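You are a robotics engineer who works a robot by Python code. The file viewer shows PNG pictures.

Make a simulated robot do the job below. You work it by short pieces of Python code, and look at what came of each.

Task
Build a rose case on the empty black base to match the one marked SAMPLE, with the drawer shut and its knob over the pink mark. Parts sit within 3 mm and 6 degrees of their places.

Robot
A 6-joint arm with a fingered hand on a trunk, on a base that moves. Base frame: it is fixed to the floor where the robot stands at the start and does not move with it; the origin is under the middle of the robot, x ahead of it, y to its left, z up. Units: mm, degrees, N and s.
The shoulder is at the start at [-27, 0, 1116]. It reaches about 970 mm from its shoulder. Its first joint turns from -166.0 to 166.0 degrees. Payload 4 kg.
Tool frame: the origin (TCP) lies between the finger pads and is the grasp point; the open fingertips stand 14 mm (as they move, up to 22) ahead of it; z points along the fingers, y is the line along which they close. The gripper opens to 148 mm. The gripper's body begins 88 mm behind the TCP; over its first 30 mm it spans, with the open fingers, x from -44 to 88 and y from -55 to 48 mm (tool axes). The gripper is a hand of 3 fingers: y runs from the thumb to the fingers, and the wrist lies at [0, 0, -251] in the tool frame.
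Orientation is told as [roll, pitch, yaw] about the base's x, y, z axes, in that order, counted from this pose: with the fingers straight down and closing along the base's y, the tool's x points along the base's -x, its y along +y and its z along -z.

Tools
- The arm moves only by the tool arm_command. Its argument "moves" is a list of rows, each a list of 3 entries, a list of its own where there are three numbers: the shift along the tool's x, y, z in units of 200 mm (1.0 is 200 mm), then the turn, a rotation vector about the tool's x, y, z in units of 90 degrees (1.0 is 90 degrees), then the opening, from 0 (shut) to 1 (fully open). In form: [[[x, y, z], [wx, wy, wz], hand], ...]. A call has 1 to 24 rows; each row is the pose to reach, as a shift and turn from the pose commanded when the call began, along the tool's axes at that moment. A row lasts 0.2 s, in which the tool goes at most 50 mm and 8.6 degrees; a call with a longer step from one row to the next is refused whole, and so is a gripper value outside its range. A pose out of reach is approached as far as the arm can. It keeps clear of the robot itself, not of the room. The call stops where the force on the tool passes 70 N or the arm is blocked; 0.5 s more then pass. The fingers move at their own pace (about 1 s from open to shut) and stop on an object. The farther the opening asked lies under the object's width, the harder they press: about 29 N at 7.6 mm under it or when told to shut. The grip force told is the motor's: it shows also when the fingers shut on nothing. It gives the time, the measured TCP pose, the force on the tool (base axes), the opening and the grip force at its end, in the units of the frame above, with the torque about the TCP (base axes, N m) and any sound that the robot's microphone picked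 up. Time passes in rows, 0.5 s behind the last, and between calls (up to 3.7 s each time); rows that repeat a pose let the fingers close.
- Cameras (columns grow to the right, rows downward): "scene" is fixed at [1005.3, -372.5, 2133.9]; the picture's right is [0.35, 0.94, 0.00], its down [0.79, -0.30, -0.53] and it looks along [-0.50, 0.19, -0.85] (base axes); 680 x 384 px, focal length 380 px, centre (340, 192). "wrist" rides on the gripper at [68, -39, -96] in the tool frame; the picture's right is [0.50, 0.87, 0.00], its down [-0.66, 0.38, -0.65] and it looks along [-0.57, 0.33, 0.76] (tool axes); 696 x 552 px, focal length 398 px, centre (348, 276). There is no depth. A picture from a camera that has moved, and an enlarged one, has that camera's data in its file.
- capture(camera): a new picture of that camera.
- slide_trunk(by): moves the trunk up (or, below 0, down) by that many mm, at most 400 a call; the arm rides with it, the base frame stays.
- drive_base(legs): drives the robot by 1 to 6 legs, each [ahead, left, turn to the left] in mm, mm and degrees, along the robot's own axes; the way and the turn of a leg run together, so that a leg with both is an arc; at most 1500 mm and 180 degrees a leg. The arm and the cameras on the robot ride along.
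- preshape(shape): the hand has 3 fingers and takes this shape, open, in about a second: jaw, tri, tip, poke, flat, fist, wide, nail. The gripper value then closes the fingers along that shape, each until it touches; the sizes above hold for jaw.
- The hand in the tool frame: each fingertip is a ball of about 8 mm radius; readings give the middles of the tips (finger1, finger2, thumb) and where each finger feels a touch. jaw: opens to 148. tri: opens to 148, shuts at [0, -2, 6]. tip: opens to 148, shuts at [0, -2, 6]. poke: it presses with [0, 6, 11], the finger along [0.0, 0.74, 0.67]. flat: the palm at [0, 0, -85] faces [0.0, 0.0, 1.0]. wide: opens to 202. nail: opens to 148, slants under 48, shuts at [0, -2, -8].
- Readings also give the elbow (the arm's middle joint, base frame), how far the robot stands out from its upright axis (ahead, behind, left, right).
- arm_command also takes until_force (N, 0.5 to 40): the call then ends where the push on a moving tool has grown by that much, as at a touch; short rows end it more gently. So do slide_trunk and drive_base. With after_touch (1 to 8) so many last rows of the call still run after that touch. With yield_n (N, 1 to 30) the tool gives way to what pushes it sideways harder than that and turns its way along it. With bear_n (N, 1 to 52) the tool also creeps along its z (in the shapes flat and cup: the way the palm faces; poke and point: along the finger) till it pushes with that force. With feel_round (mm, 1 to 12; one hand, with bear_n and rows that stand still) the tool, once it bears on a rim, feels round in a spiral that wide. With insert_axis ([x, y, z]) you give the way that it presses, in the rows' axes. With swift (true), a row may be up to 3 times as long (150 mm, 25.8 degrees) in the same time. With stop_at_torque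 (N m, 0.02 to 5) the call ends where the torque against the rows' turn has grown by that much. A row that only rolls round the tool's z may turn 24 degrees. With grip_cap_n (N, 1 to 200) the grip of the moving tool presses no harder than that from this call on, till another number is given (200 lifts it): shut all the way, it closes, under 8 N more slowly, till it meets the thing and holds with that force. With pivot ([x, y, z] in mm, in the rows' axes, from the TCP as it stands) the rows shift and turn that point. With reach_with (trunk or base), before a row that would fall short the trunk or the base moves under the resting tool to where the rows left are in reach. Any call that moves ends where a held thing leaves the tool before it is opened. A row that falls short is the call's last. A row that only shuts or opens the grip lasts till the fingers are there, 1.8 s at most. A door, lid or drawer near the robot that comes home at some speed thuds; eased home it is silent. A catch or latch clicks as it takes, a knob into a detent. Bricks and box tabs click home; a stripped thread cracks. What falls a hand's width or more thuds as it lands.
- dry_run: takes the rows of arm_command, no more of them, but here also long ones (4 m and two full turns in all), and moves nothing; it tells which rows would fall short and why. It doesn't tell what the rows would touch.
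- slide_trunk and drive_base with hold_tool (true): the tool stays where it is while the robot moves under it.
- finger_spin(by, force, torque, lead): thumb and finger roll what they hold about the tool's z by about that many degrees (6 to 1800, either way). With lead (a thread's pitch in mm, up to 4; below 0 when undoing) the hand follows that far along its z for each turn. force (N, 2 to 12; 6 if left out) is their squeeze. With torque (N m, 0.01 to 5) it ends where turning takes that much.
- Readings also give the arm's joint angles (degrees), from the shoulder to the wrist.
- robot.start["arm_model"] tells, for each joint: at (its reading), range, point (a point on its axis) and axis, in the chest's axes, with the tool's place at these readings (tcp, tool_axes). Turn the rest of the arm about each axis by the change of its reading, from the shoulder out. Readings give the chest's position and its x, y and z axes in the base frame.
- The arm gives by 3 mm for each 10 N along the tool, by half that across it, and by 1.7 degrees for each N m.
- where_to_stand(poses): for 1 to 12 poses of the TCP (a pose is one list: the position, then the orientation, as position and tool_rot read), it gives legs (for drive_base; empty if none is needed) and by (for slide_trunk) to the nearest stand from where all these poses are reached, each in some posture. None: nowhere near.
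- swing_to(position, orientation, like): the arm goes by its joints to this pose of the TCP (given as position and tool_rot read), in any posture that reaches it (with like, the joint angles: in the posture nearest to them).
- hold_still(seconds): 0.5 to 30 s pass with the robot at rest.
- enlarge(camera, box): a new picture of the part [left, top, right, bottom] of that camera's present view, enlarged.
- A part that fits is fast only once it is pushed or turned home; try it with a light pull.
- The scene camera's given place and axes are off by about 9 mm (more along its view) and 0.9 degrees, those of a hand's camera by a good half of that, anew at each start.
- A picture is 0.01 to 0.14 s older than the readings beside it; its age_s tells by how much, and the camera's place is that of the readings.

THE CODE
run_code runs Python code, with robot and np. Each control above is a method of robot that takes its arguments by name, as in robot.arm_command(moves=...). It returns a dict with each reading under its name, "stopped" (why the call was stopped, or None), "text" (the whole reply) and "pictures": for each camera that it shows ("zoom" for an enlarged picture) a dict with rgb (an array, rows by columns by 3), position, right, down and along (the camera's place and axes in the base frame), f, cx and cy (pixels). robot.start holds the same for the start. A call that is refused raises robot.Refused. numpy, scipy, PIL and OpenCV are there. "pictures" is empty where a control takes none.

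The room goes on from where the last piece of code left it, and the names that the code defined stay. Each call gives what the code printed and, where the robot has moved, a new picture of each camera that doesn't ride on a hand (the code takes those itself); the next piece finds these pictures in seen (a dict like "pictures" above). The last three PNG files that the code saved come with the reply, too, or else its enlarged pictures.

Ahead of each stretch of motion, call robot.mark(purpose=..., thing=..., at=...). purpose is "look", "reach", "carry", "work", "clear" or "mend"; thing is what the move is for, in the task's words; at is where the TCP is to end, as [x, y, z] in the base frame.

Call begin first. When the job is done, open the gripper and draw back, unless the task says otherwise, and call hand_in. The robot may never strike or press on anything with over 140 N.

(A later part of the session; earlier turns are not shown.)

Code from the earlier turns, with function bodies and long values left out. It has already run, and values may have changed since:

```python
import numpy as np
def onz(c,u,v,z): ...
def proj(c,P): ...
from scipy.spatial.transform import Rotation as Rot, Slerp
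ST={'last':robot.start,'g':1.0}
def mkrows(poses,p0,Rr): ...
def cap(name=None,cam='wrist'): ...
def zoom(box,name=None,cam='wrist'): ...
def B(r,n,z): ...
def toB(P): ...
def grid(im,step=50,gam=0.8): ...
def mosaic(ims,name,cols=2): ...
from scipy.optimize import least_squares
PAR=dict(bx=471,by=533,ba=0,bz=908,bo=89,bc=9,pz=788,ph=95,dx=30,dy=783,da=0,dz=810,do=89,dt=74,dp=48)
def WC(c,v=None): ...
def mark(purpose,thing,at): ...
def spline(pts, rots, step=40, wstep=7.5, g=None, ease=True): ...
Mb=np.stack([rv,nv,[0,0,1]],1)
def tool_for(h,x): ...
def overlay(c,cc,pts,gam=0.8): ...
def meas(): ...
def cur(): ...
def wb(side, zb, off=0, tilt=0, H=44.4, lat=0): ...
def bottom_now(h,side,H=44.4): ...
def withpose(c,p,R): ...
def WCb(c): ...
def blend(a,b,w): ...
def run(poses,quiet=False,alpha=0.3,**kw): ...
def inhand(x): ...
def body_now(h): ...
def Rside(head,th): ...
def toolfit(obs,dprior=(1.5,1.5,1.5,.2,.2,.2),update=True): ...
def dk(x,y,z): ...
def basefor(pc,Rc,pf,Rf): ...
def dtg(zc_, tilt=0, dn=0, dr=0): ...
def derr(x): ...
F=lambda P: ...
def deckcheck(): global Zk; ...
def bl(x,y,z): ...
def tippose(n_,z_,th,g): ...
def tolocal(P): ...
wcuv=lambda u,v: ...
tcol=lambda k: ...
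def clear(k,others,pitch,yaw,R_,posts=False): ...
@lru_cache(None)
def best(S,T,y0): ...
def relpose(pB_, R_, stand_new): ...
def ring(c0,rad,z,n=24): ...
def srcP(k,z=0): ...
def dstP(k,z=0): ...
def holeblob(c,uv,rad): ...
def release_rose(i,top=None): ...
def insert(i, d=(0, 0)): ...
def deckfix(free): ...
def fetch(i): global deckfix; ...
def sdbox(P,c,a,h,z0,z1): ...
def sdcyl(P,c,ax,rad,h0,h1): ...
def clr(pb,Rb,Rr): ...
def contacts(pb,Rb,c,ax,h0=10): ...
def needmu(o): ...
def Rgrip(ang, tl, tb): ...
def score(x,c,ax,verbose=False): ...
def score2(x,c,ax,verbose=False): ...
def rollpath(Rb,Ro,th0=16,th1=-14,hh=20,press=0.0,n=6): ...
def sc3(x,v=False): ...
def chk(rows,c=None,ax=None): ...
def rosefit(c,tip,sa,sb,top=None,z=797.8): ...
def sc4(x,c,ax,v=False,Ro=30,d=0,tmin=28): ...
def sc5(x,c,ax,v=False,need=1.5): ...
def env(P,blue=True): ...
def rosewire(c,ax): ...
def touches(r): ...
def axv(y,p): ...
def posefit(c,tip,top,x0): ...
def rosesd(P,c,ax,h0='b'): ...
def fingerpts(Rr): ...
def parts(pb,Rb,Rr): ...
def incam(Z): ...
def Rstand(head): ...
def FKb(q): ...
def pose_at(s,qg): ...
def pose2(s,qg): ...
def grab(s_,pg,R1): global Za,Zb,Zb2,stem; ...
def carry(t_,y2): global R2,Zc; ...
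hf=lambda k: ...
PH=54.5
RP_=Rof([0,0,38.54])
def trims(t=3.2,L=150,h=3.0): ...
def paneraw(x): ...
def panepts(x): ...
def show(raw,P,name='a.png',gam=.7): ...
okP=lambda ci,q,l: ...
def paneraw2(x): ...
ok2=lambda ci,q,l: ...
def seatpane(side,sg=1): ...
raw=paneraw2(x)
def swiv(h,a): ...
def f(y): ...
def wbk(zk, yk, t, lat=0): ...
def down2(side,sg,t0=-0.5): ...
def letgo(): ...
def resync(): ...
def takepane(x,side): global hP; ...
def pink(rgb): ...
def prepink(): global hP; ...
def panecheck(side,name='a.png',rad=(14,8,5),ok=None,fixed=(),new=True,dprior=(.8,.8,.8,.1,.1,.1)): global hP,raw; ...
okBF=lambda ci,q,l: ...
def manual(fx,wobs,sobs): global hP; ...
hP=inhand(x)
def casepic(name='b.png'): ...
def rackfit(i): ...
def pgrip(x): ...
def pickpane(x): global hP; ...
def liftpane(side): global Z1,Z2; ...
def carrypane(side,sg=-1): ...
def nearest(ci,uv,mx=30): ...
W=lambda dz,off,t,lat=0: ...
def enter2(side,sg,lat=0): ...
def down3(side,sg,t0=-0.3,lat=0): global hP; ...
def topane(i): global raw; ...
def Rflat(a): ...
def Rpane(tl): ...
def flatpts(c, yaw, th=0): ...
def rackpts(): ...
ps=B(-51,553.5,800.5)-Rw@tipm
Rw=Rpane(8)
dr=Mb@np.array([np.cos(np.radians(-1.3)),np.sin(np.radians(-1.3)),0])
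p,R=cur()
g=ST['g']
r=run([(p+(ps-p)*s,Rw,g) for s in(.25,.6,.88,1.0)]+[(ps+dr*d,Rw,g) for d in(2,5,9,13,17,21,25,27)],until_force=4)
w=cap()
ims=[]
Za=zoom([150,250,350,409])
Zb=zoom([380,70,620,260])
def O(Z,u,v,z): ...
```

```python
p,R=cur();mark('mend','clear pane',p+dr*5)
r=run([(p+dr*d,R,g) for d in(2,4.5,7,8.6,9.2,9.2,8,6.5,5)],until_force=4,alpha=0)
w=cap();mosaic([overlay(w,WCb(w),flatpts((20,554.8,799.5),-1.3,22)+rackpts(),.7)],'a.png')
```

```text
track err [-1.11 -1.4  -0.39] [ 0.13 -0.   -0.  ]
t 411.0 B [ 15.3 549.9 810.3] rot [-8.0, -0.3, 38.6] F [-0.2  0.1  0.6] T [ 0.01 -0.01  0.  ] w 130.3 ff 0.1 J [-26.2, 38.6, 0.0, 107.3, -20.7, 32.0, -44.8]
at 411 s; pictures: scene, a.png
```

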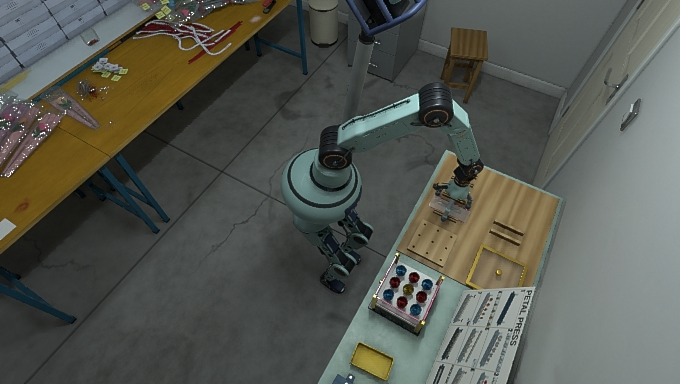

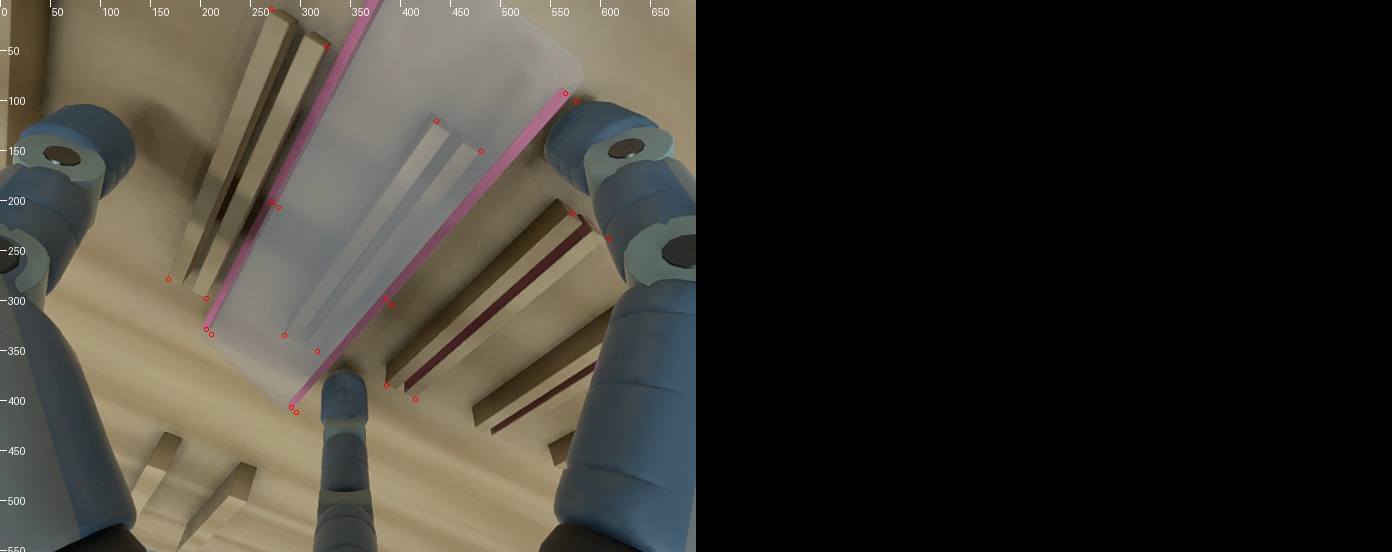

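```python
Za=zoom([150,265,350,424]);Zb=zoom([400,50,640,240])
mosaic([overlay(Z,WCb(Z),flatpts((21,554.8,799.5),-1.3,22)+rackpts(),.7) for Z in(Za,Zb)],'a.png')
```

```text
at 411 s; pictures: a.png
```

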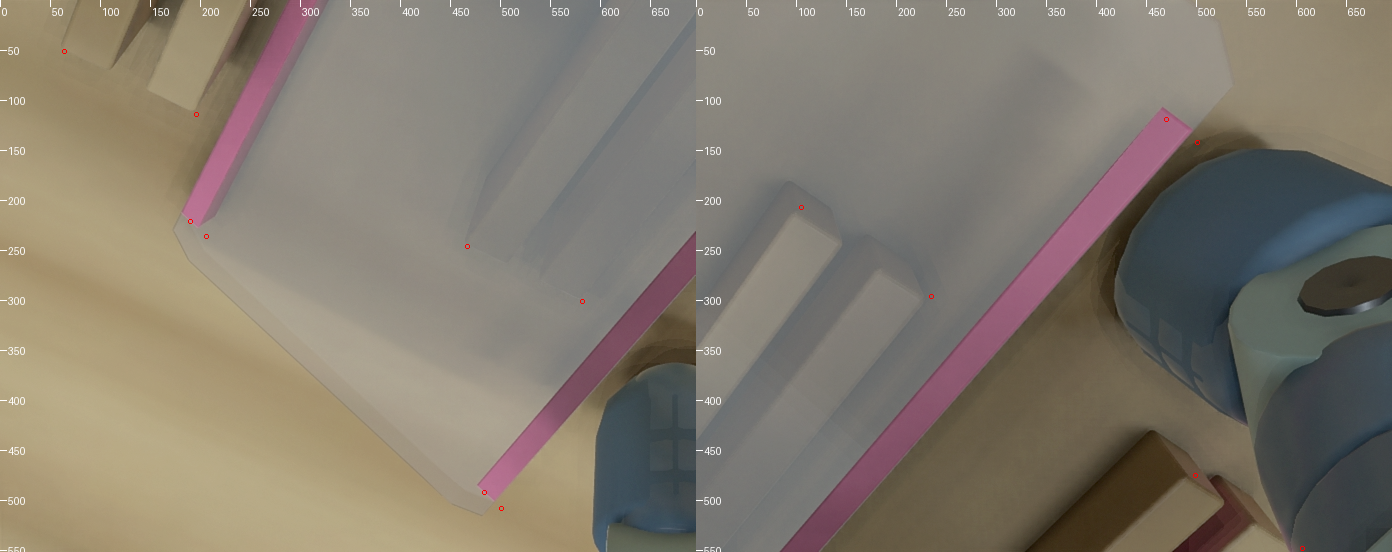

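```python
rp=rackpts()
print([toB(x).round(1) for x in rp])
# order per rack: (-,-),(-,+),(+,-),(+,+)
obs=[(Za,rp[9],(194,112)),(Za,rp[11],(61,49)),(Za,rp[7],(466,244)),(Zb,rp[6],(98,213)),(Zb,rp[4],(226,303))]
toolfit(obs)
cs=[WC(withpose(Z,*cur())) for Z in(Za,Zb)]
def pp(x,a,b,h=1.5):
    Q=Rot.from_euler('z',x[3],degrees=True)*Rot.from_euler('y',x[4],degrees=True);return Mb@(x[:3]+Q.apply([a,b,h]))
ob=[(0,27.25,74.8,(182,213)),(0,24.25,74.8,(199,226)),(0,-24.25,74.8,(477,486)),(0,-27.25,74.8,(495,501)),(1,-24.25,-74.8,(467,110)),(1,-27.25,-74.8,(495,131))]
f=lambda x:np.r_[np.concatenate([(proj(cs[i],pp(x,a,b))-uv)/2 for i,a,b,uv in ob]),(pp(x,27.25,0,-1.5)[2]-787.5)/.5]
s=least_squares(f,[21,554.8,799.5,-1.3,22]);xT=s.x;print(xT.round(1),s.fun.round(1))
print('right low',toB(pp(xT,27.25,0,-1.5)),'left low',toB(pp(xT,-27.25,0,-1.5)),'left top',toB(pp(xT,-27.25,0,1.5)))
```

```text
[array([-50.1, 503.9, 799.5]), array([-47.8, 603.9, 799.5]), array([-34.6, 503.5, 799.5]), array([-32.3, 603.5, 799.5]), array([  0.1, 502.7, 799.5]), array([  2.4, 602.7, 799.5]), array([ 15.6, 502.3, 799.5]), array([ 17.9, 602.3, 799.5]), array([ 49.9, 501.5, 799.5]), array([ 52.2, 601.5, 799.5]), array([ 65.4, 501.1, 799.5]), array([ 67.7, 601.1, 799.5])]
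toolfit [-0.28 -0.91  0.76  0.12  0.02  0.19] res [-0.2  0.8  2.2  0.5 -2.7  0.  -0.1  0.6  0.7 -1.8] [ 15.82 550.5  812.03]
[ 21.8 553.5 800.   -1.3  22.2] [ 0.8 -0.4  0.5  0.8 -0.4 -0.8 -0.6 -0.1 -0.7 -0.5  0.6  0.6  1.6]
right low [ 46.46 552.94 788.32] left low [ -4.   554.08 808.89] left top [ -2.87 554.05 811.67]
at 411 s; pictures: none, as the robot has not moved
```

```python
def hp_(Tr,Tz,lam,Rr,n=553.6):
    R_=Rpane(lam);return (B(Tr,n,Tz)-R_@np.array([0,Rr/2,6.]),R_,(Rr-8)/74)
def arcT(th,s):
    t=np.radians(th);H=np.array([51-3*np.sin(t),787.5]);return H+s*np.array([-np.cos(t),np.sin(t)])+7.5*np.array([-np.sin(t),-np.cos(t)])
p,R=cur();T0=toB(p+R@[0,37,6]);print(T0)
from scipy.interpolate import PchipInterpolator
K=np.array([[T0[0],T0[2],8,74,T0[1]],[-17,799.5,17,74,553],[-11,798.5,24,74,553.6],[-3,799.5,24,74,553.6],[4,805,24,74,553.6],[*arcT(44,43.5),23,71,553.6],[*arcT(55,43),20,55,553.6],[*arcT(66,42.5),17,37,553.6],[*arcT(76,42),14,22,553.6]])
tk=np.array([0,2,4,6,9,12,15,18,22.]);fK=PchipInterpolator(tk,K)
rowsL=[hp_(*fK(t)) for t in range(1,23)]
for t in range(1,23): print(t,fK(t).round(1))
d=robot.dry_run(moves=mkrows(rowsL,*cur()));print(d['text'])
```

```text
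[-19.98 551.27 800.97]
1 [-18.8 800.2  12.8  74.  552.3]
2 [-17.  799.5  17.   74.  553. ]
3 [-14.4 798.9  21.5  74.  553.4]
4 [-11.  798.5  24.   74.  553.6]
5 [ -6.9 798.8  24.   74.  553.6]
6 [ -3.  799.5  24.   74.  553.6]
7 [ -0.4 800.8  24.   74.  553.6]
8 [  1.7 802.8  24.   74.  553.6]
9 [  4.  805.   24.   74.  553.6]
10 [  6.8 807.3  23.9  73.6 553.6]
11 [  9.8 809.9  23.5  72.5 553.6]
12 [ 12.4 812.3  23.   71.  553.6]
13 [ 14.3 814.5  22.2  67.4 553.6]
14 [ 16.  816.5  21.1  61.3 553.6]
15 [ 17.7 818.4  20.   55.  553.6]
16 [ 19.8 820.2  19.   48.9 553.6]
17 [ 22.1 821.9  17.9  42.5 553.6]
18 [ 24.1 823.3  17.   37.  553.6]
19 [ 25.9 824.3  16.2  32.5 553.6]
20 [ 27.6 825.2  15.4  28.4 553.6]
21 [ 29.2 826.   14.6  24.9 553.6]
22 [ 30.7 826.4  14.   22.  553.6]
every row is in reach
fingertips at the last pose, as now bent (base frame): [[378.0, 312.0, 818.0], [478.0, 392.0, 818.0], [495.0, 268.0, 845.0]]
at 411 s; pictures: scene
```

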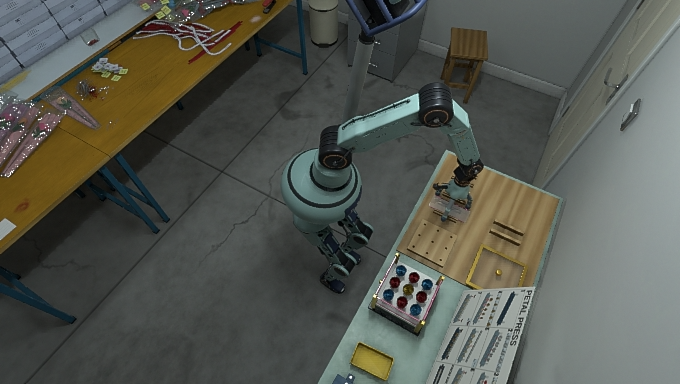

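```python
mark('mend','clear pane',rowsL[11][0])
r=run(rowsL[:12],until_force=4);print(r['fingertips'],r.get('touch'))
def leanx(th,n=553.5):
    t=np.radians(th);H=np.array([51-3*np.sin(t),787.5]);c=H+27.25*np.array([-np.cos(t),np.sin(t)])+1.5*np.array([np.sin(t),np.cos(t)]);return (c[0],n,c[1]),-1.3,th
w=cap();mosaic([overlay(w,WCb(w),flatpts(*leanx(44))+rackpts(),.7)],'a.png')
```

```text
t 412.5 B [ 17.7 552.4 817.1] rot [-21.4, 0.0, 38.6] F [-0.1  0.3 -0.7] T [ 0.01 -0.02  0.03] w 130.3 ff 0.0 J [-31.3, 42.6, 0.0, 100.5, -31.3, 46.6, -32.6] STOP stopped in row 5: the force on the tool changed by as much as was asked; the commanded pose now lies on the row's line, as far along as the tool got
[[64.8, 37.7, 5.9], [-64.2, 35.8, 5.5], [-0.3, -73.9, 6.8]] None
at 412 s; pictures: scene, a.png
```

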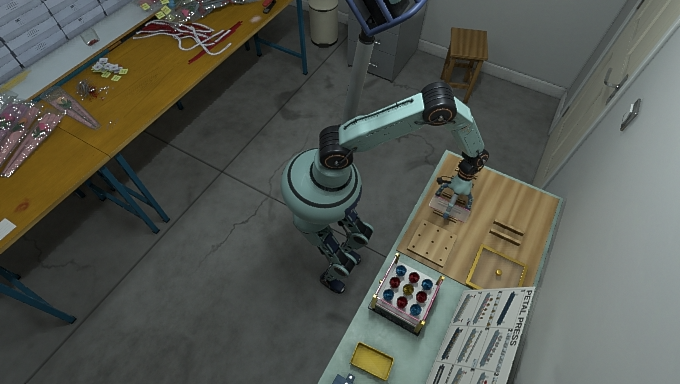

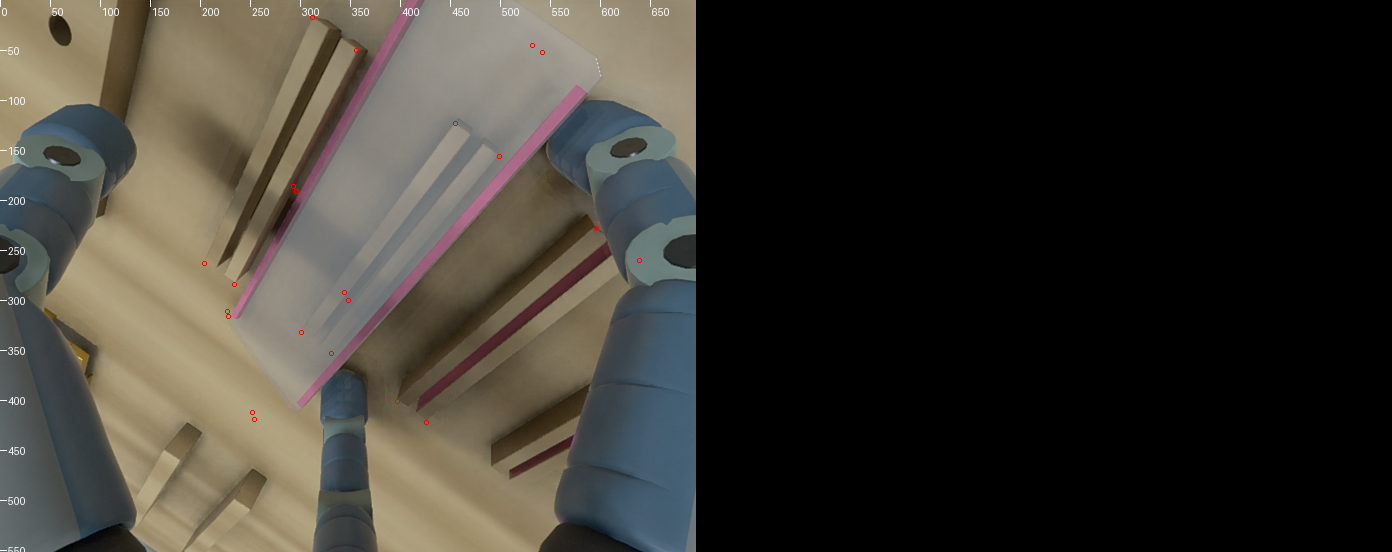

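```python
print(r['text'])
p,R=cur();print([toB(p+R@np.array(f)).round(1) for f in r['fingertips']])
Za=zoom([190,255,400,422]);Zb=zoom([420,50,660,240])
mosaic([overlay(Z,WCb(Z),flatpts(xT[:3],-1.3,xT[4])+rackpts(),.7) for Z in(Za,Zb)],'a.png')
```

```text
t: 412.5
position: [434.5, 341.5, 817.1]
tool_rot: [-21.4, 0.0, 38.6]
wrist_force: [0.2, 0.3, -0.7]
torque: [-0.01, -0.02, 0.03]
grip_width: 130.3
finger_force: 0.0
shape: jaw
fingertips: [[64.8, 37.7, 5.9], [-64.2, 35.8, 5.5], [-0.3, -73.9, 6.8]]
joint angles: [-31.3, 42.6, 0.0, 100.5, -31.3, 46.6, -32.6]
elbow: [328.1, 214.5, 1332.4]
joints allow a turn about the tool's z of: [200.0, -140.0]
trunk travel left (down, up): [-267.0, 50.0]
robot x, y, heading: [231.2, -55.5, 39.8]
stands out: [491.0, 284.0, 335.0, 260.0]
chest position: [188.3, -93.1, 1119.5]
chest axes: [[0.763, 0.631, -0.1406], [-0.6373, 0.7706, -0.0002], [0.1082, 0.0897, 0.9901]]
stops so far: 1
stopped in row 5: the force on the tool changed by as much as was asked; the commanded pose now lies on the row's line, as far along as the tool got
[array([-16.4, 488.9, 797.4]), array([-11.7, 617.9, 798.5]), array([ 89.3, 551.5, 837.4])]
at 412 s; pictures: a.png
```

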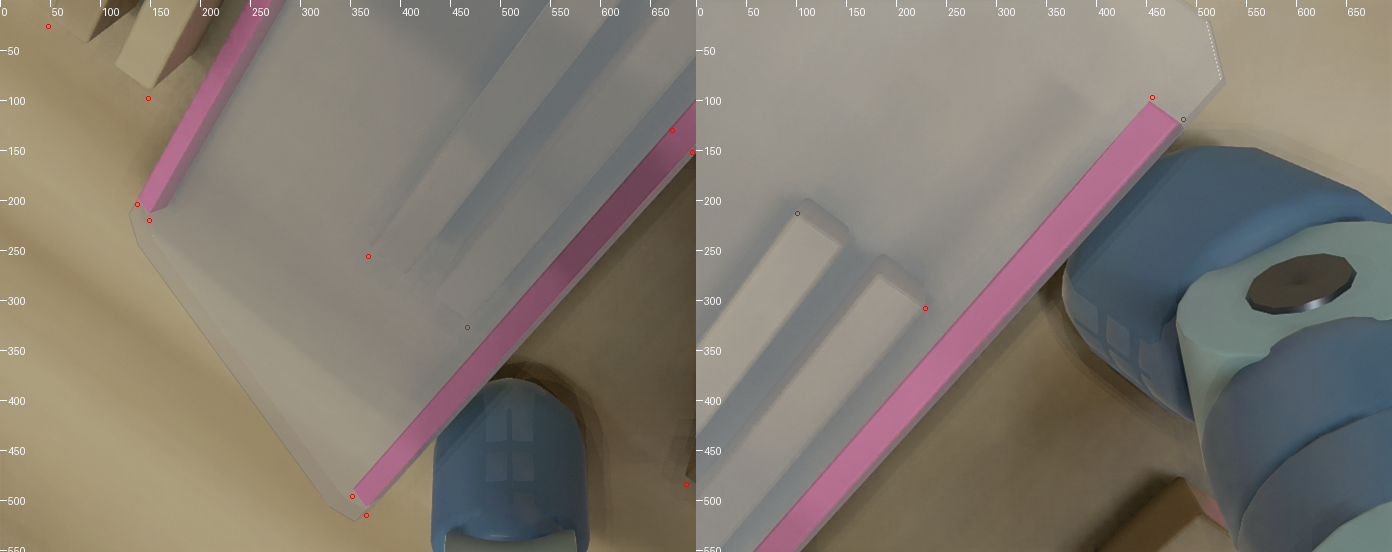

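```python
p,R=cur();T0=toB(p+R@[0,37,6])
K=np.array([[T0[0],T0[2],21.4,74,T0[1]],[-10,800.3,22,74,553.6],[-3,801.2,22.5,74,553.6],[4,805.5,22.5,74,553.6],[*arcT(44,43.5),22,71,553.6],[*arcT(55,43),20,55,553.6],[*arcT(66,42.5),17,37,553.6],[*arcT(76,42),14,22,553.6]])
tk=np.array([0,2,4,7,10,13,16,20.]);fK=PchipInterpolator(tk,K)
rowsL=[hp_(*fK(t)) for t in range(1,21)]
mark('mend','clear pane',rowsL[9][0])
r=run(rowsL[:10],until_force=4);print(r['fingertips'],r.get('touch'))
w=cap();mosaic([overlay(w,WCb(w),flatpts(*leanx(44))+rackpts(),.7)],'a.png')
```

```text
track err [-0.83 -0.96  0.53] [ 0.44 -0.26 -0.07]
t 415.0 B [ 42.2 551.7 832.3] rot [-22.3, -0.9, 38.7] F [ 0.4  1.6 -0.9] T [ 0.01  0.   -0.04] w 126.4 ff 0.1 J [-29.6, 39.6, 0.0, 104.0, -33.7, 45.8, -32.0] 
[[61.9, 34.3, 6.4], [-60.7, 34.7, 6.3], [0.5, -70.4, 5.9]] None
at 415 s; pictures: scene, a.png
```

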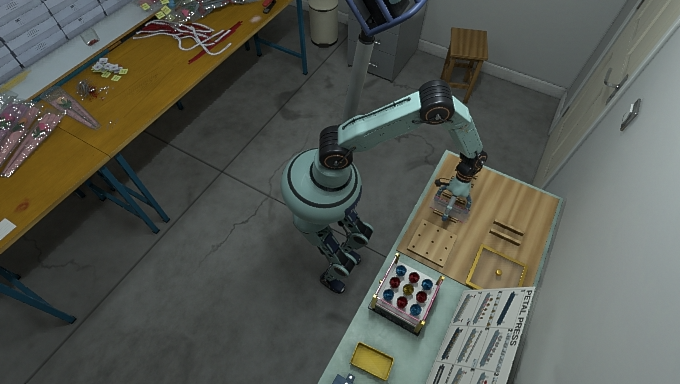

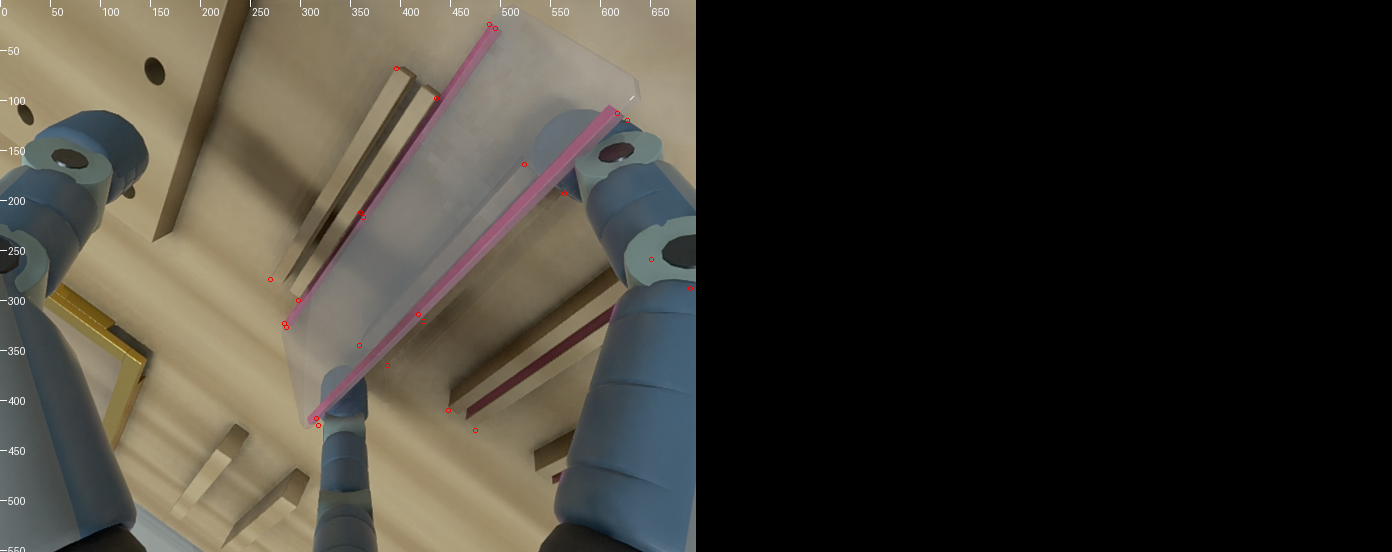

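```python
mark('mend','clear pane',rowsL[-1][0])
r=run(rowsL[10:],until_force=4);print(r['fingertips'],r.get('touch'))
w=cap();mosaic([overlay(w,WCb(w),flatpts(*leanx(76))+rackpts(),.7)],'a.png')
```

```text
track err [-0.73  0.4  -0.08] [ 0.01 -0.32 -0.07]
t 417.5 B [ 38.3 552.7 834.2] rot [-14.3, -0.3, 38.7] F [ 0.1 -0.3 -0.2] T [ 0.01  0.02 -0.02] w 28.1 ff 0.0 J [-26.4, 36.7, 0.0, 106.7, -26.7, 39.0, -40.4] 
[[14.9, 8.5, 4.1], [-15.1, 8.7, 3.8], [-0.4, -18.1, 4.2]] None
at 418 s; pictures: scene, a.png
```

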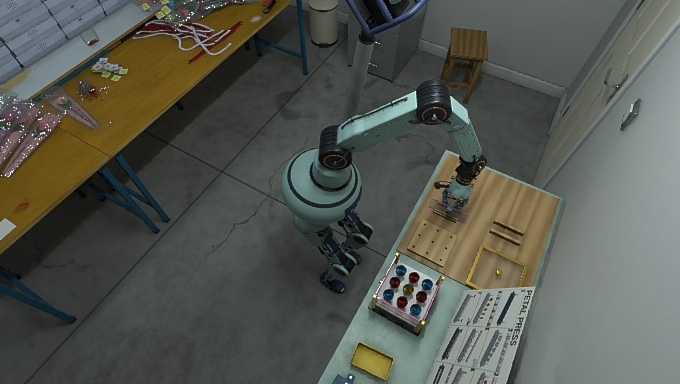

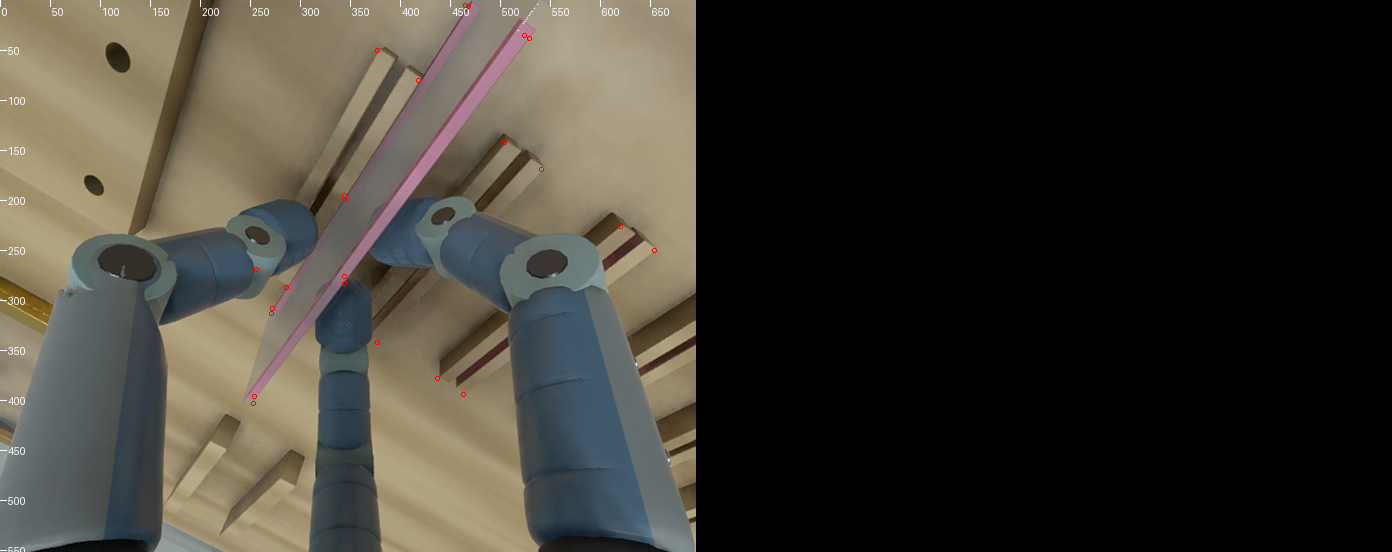

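```python
Za=zoom([215,265,415,424]);Zb=zoom([360,0,580,174])
mosaic([overlay(Z,WCb(Z),flatpts(*leanx(78))+rackpts(),.7) for Z in(Za,Zb)],'a.png')
```

```text
at 418 s; pictures: a.png
```

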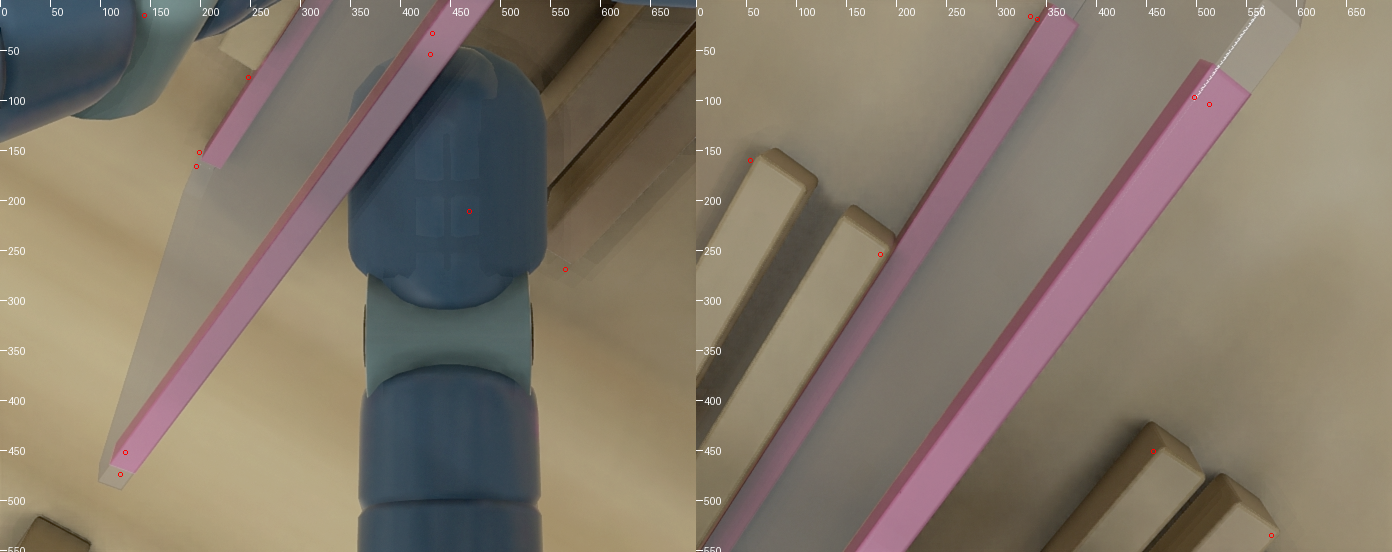

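```python
obs=[(Za,rp[9],(252,69)),(Zb,rp[10],(58,155)),(Zb,rp[8],(194,246)),(Zb,rp[4],(583,530))]
toolfit(obs)
cs=[WC(withpose(Z,*cur())) for Z in(Za,Zb)]
ob=[(0,-27.25,74.8,1.65,(111,464)),(0,-24.25,74.8,1.65,(117,442)),(0,-27.25,74.8,-1.65,(134,473)),(1,-27.25,-74.8,1.65,(517,66)),(1,-24.25,-74.8,1.65,(505,59)),(1,-27.25,-74.8,-1.65,(555,95)),(0,24.25,74.8,1.65,(201,160)),(1,24.25,-74.8,-1.65,(382,24))]
f=lambda x:np.r_[np.concatenate([(proj(cs[i],pp(x,a,b,h))-uv)/2.5 for i,a,b,h,uv in ob]),(pp(x,27.25,0,-1.5)[2]-787.5)/.7]
s=least_squares(f,np.r_[leanx(78)[0],-1.3,78]);xT=s.x;print(xT.round(1),s.fun.round(1))
p,R=cur();top=pp(xT,-27.25,0,0);print('top mid',toB(top),'in tool',R.T@(top-p),'bottom',toB(pp(xT,27.25,0,1.5)))
print(np.degrees(Rot.from_matrix(Rpane(0).T@R).as_rotvec()),np.degrees(Rot.from_matrix(Rpane(0).T@RP_).as_rotvec()))
print('last hP',hP)
```

```text
toolfit [ 0.1   0.7   0.4   0.21 -0.02  0.09] res [ 0.8  2.   3.2 -2.2 -2.7  0.9 -1.3 -0.1] [ 39.75 554.17 835.3 ]
[ 44.5 552.6 815.5  -1.3  79.9] [-0.3 -0.2 -0.1 -0.1  1.   0.1 -0.2 -0.4 -0.9  0.2  0.4  0.7 -0.2 -0.3
  0.8 -0.5  1.2]
top mid [ 39.73 552.67 842.29] in tool [ 1.43 -1.71 -6.79] bottom [ 50.72 552.42 788.89]
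[14.11 -0.53 -0.04] [0.   0.   0.16]
last hP (array([ 0.81, -3.07, -4.9 ]), array([[ 0.01, -1.  ,  0.03],
       [-1.  , -0.01, -0.02],
       [ 0.02, -0.03, -1.  ]]))
at 418 s; pictures: none, as the robot has not moved
```

```python
Rp=Rpane(90-xT[4]);pg=top-Rp@np.array([0,-2.6,-7.5]);print(toB(pg))
mark('mend','clear pane',pg)
p,R=cur()
r=run([(*blend((p,R),(pg,Rp),.5),.15),(pg,Rp,.12)]+[(pg,Rp,0)]*4,grip_cap_n=20);print(r['fingertips'],r.get('touch'))
# body frame as for the standing panes: origin top middle, x through the thickness, z up
x=np.r_[toB(top),0,0,0];Q=Rot.from_euler('z',-1.3,degrees=True)*Rot.from_euler('y',-(90-xT[4]),degrees=True);x[3:]=Q.as_euler('xyz',degrees=True)
hP=inhand(x);print(hP[0].round(1),hP[1].round(2))
w=cap();mosaic([overlay(w,WCb(w),panepts(body_now(hP)),.7),grid(zoom([250,180,450,339])['rgb'],gam=.6)],'a.png')
```

```text
[ 38.48 552.73 834.45]
  track err [-0.33  0.18 -0.71] [-0.01  0.22 -0.  ]
t 420.4 B [ 38.5 552.4 833.4] rot [-9.9, -0.2, 38.7] F [-0.3 -0.1  0. ] T [0.   0.05 0.01] w 5.6 ff 19.9 J [-24.6, 35.4, 0.0, 108.6, -22.0, 34.8, -45.8] 
    {'touch': [None, None, [0.4, -7.0, 3.9]]}
[[5.3, 0.6, 5.7], [-5.1, 0.8, 6.5], [0.0, -11.4, 3.7]] [None, None, [0.4, -7.0, 3.9]]
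[ 0.1 -2.7 -7.7] [[-0. -1. -0.]
 [-1.  0.  0.]
 [-0.  0. -1.]]
at 420 s; pictures: scene, a.png
```

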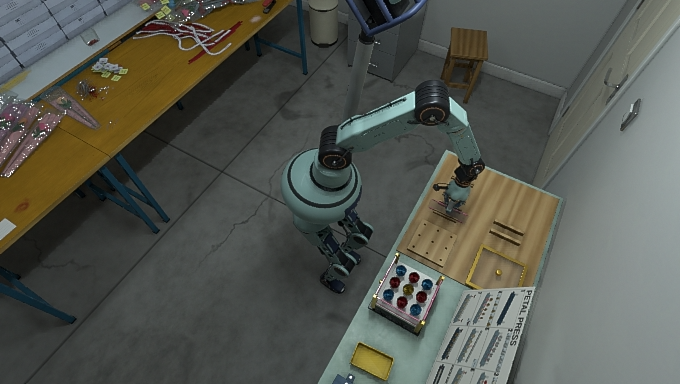

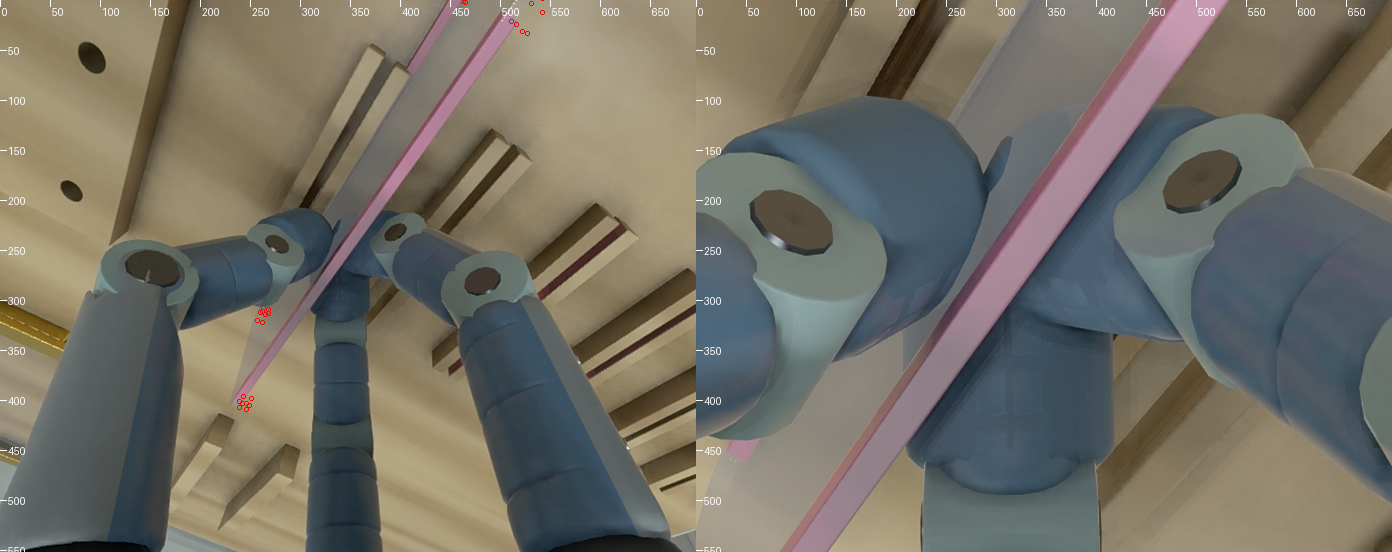

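```python
Z0=zoom([250,180,450,339]);p,R=cur();up=-R[:,2];mark('mend','clear pane',p+up*16)
r=run([(p,R,0)]*2+[(p+up*z,R,0) for z in(1.5,4,8,12,16)],grip_cap_n=9);print(r['fingertips'],r.get('touch'))
Z1=zoom([250,180,450,339]);w=cap();prepink();print(hP[0].round(1),hP[1].round(2))
mosaic([overlay(w,WCb(w),panepts(body_now(hP)),.7),grid(Z1['rgb'],gam=.6)],'a.png')
```

```text
track err [ 0.51 -1.04  0.67] [ 0.01  0.15 -0.02]
t 422.2 B [ 35.9 551.2 850.6] rot [-9.9, -0.2, 38.7] F [ 0.1  0.1 -0.1] T [ 0.04 -0.01  0.  ] w 4.8 ff 8.2 J [-25.0, 33.4, 0.0, 108.7, -21.1, 36.7, -46.5] 
    {'touch': [None, None, [0.6, -7.6, 5.3]]}
[[5.3, 0.6, 5.7], [-5.1, 0.8, 6.5], [-0.1, -13.5, 4.9]] [None, None, [0.6, -7.6, 5.3]]
prefit -0.74 [ 0.3 -2.8  1.1  1.8 -2.6  1.2]
[ 0.9 -5.1 -6.5] [[ 0.02 -1.    0.04]
 [-1.   -0.02  0.03]
 [-0.03 -0.04 -1.  ]]
at 422 s; pictures: scene, a.png
```

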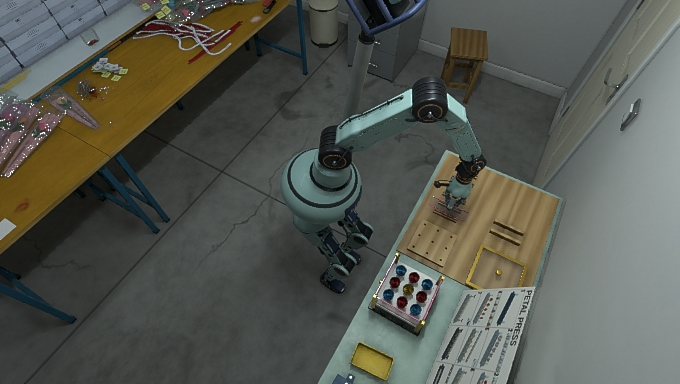

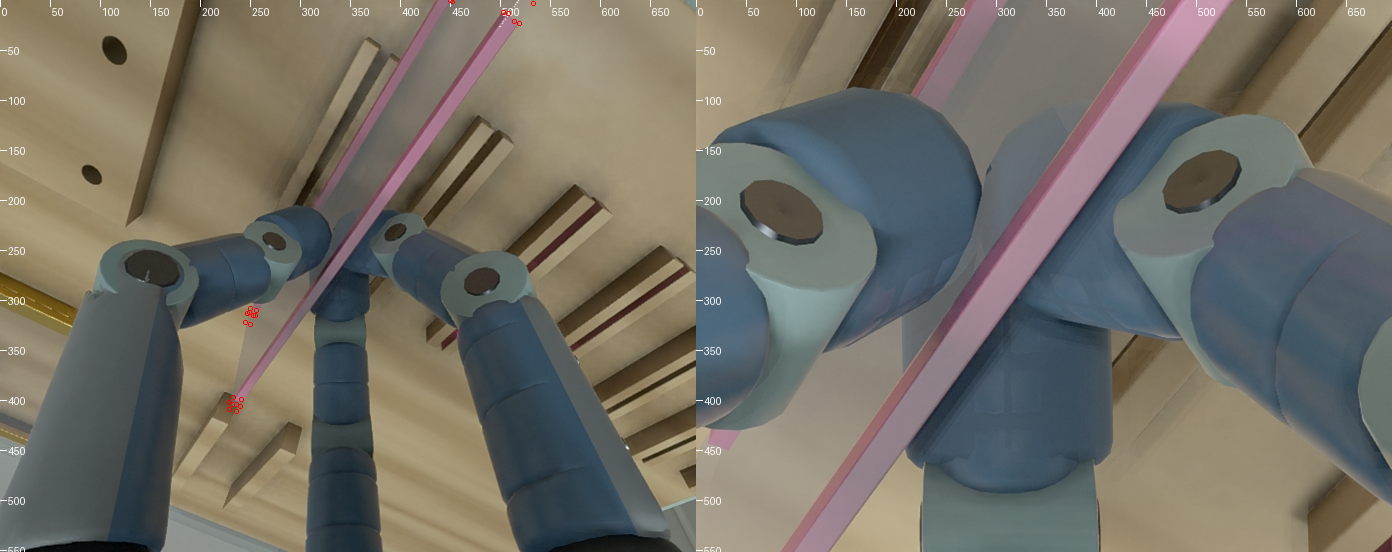

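```python
side='L';sg=-1
p,R=cur();ph,Rh=tool_for(hP,wb('L',PAR['bz']+11,1.8*sg,3.3*sg,PH));print(toB(ph))
a,b=toB(p),toB(ph)
def mid(rr,z): return B(rr,a[1]+(b[1]-a[1])*(rr-a[0])/(b[0]-a[0]),z)
bl=lambda s:blend((p,R),(p,Rh),s)[1]
rows=spline([p,mid(42,876),mid(120,915),mid(240,962),mid(330,981),ph+[0,0,6],ph],[R,bl(.1),bl(.45),bl(.9),Rh,Rh,Rh],30,6,[0]*7)
V=np.array([(0,y,-PH) for y in np.linspace(-81,81,28)]);mn=[env((Mb.T@(a_[:,None]+b_@(hP[0][:,None]+hP[1]@V.T))).T,False).min() for a_,b_,_ in rows]
print('pane clearance',np.round(mn).astype(int));assert min(mn)>3
mark('carry','clear pane',ph)
r=run(rows);print(r['fingertips'],r.get('touch'));resync()
if not r['stopped']:
    prepink();print(hP[0].round(1));b_=panecheck('L',ok=ok2)
```

```text
[358.12 540.36 966.06]
pane clearance [ 23  43  59  58  66  76  86  96 104 101  75  50  28  15   6]
  track err [ 0.04 -0.49  0.66] [-0.18 -0.06 -0.16]
t 425.6 B [358.7 539.4 966.5] rot [1.9, 5.8, 39.7] F [-0.7  0.3 -0.2] T [-0.02 -0.02 -0.02] w 4.8 ff 8.7 J [21.5, 20.5, 0.0, 106.2, 3.3, 52.0, -113.7] 
    {'touch': [None, None, [0.4, -7.3, 4.8]]}
[[6.4, 1.3, 6.3], [-5.1, 0.8, 6.5], [-0.1, -13.5, 4.9]] [None, None, [0.4, -7.3, 4.8]]
prefit -0.77 [ 0.   0.   0.6  1.4 -0.8  0.1]
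[ 1.1 -4.8 -5.9]
fit [363.78 539.71 973.32  -3.75  -1.24  -1.24] tool corr [-0.14 -0.09 -0.92 -0.08  0.2  -0.2 ] inl [(101, 105), (66, 70), (59, 63), (69, 69)]
in hand [ 0.8 -5.5 -7.7] bottom [  1.55  -2.55 918.95  -3.75  -1.24   0.13]
at 426 s; pictures: scene, a.png
```

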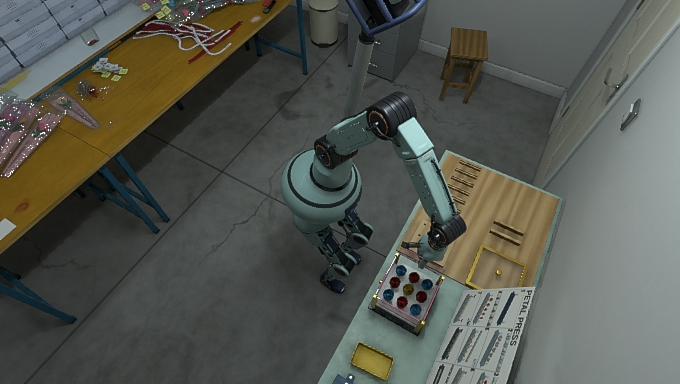

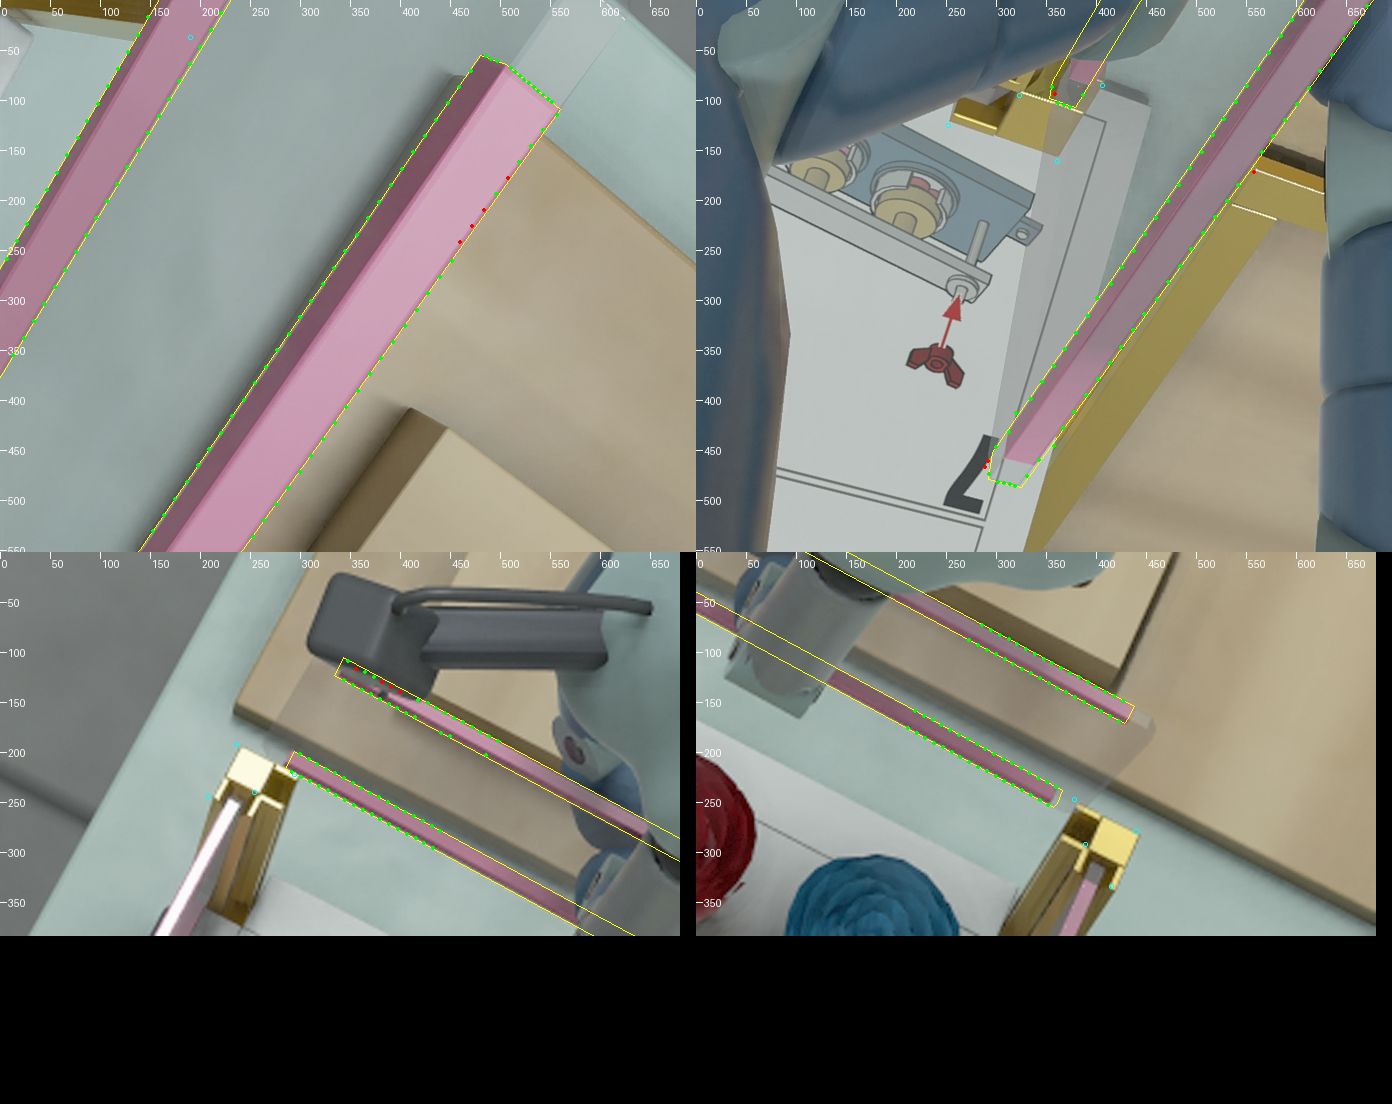

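```python
print([(k,c['rgb'].shape) for k,c in raw])
Zc=zoom([235,285,305,340]);Zd=zoom([215,380,285,435])
mosaic([grid(raw[1][1]['rgb'],gam=.8),grid(Zc['rgb'],gam=.8),grid(raw[2][1]['rgb'],gam=.8),grid(raw[3][1]['rgb'],gam=.8)],'a.png')
```

```text
[('w', (552, 696, 3)), ('w', (552, 696, 3)), ('s', (384, 680, 3)), ('s', (384, 680, 3))]
at 426 s; pictures: a.png
```

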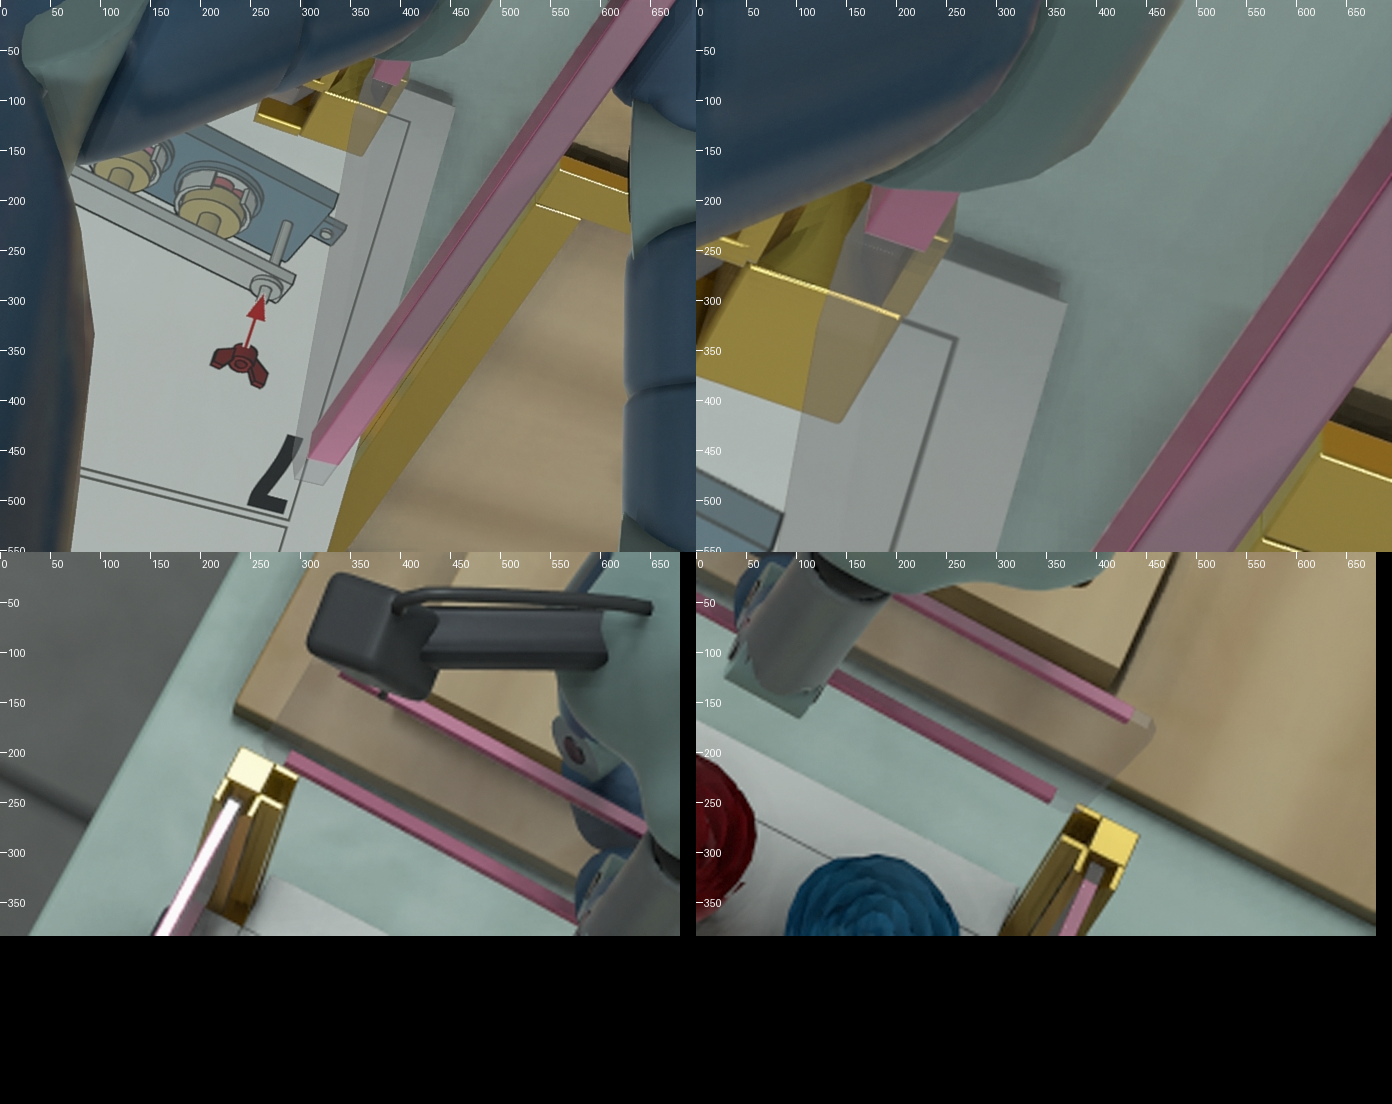

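```python
fx=[(1,(362,156)),(1,(254,121))]
wobs=[(0,(1.65,-74.8,0),(508,66)),(0,(1.65,-74.8,-3),(484,56)),(0,(-1.65,-74.8,0),(558,109)),(1,(1.65,74.8,0),(308,458)),(1,(-1.65,74.8,0),(338,466)),(1,(1.65,74.8,-51.5),(374,79)),(1,(-1.65,74.8,-51.5),(398,88))]
sobs=[(2,(0,-74.8,-53),(289,207)),(3,(0,74.8,-53),(357,245)),(3,(0,74.8,-1.5),(435,164))]
fixed=manual(fx,wobs,sobs);print(bottom_now(hP,'L',PH).round(2))
b_=panecheck('L',ok=ok2,rad=(6,4),fixed=fixed,new=False)
```

```text
post pt [361. 162.] (362, 156)
post pt [253. 125.] (254, 121)
manual [-0.4  0.8 -0.9 -1.5  0.3  0.6  0.   0.7  0.   0.  -0.   0. ] res [ 0.3  0.5  0.1 -0.  -0.5 -0.2 -0.9 -0.5  1.2  0.7 -0.1 -0.2  0.7 -0.3
 -0.8  0.3 -0.2  0.1 -0.3 -0.8  0.7 -0.2 -0.2  0.2]
[  0.91  -3.18 918.19  -5.22  -0.9    0.76]
fit [363.3  540.47 972.18  -4.99  -1.12  -0.65] tool corr [-0.01  0.09 -0.02 -0.    0.07 -0.01] inl [(107, 108), (69, 69), (59, 63), (69, 69)]
in hand [ 0.7 -5.  -6.5] bottom [  0.99  -2.97 917.9   -4.99  -1.12   0.72]
at 426 s; pictures: a.png
```

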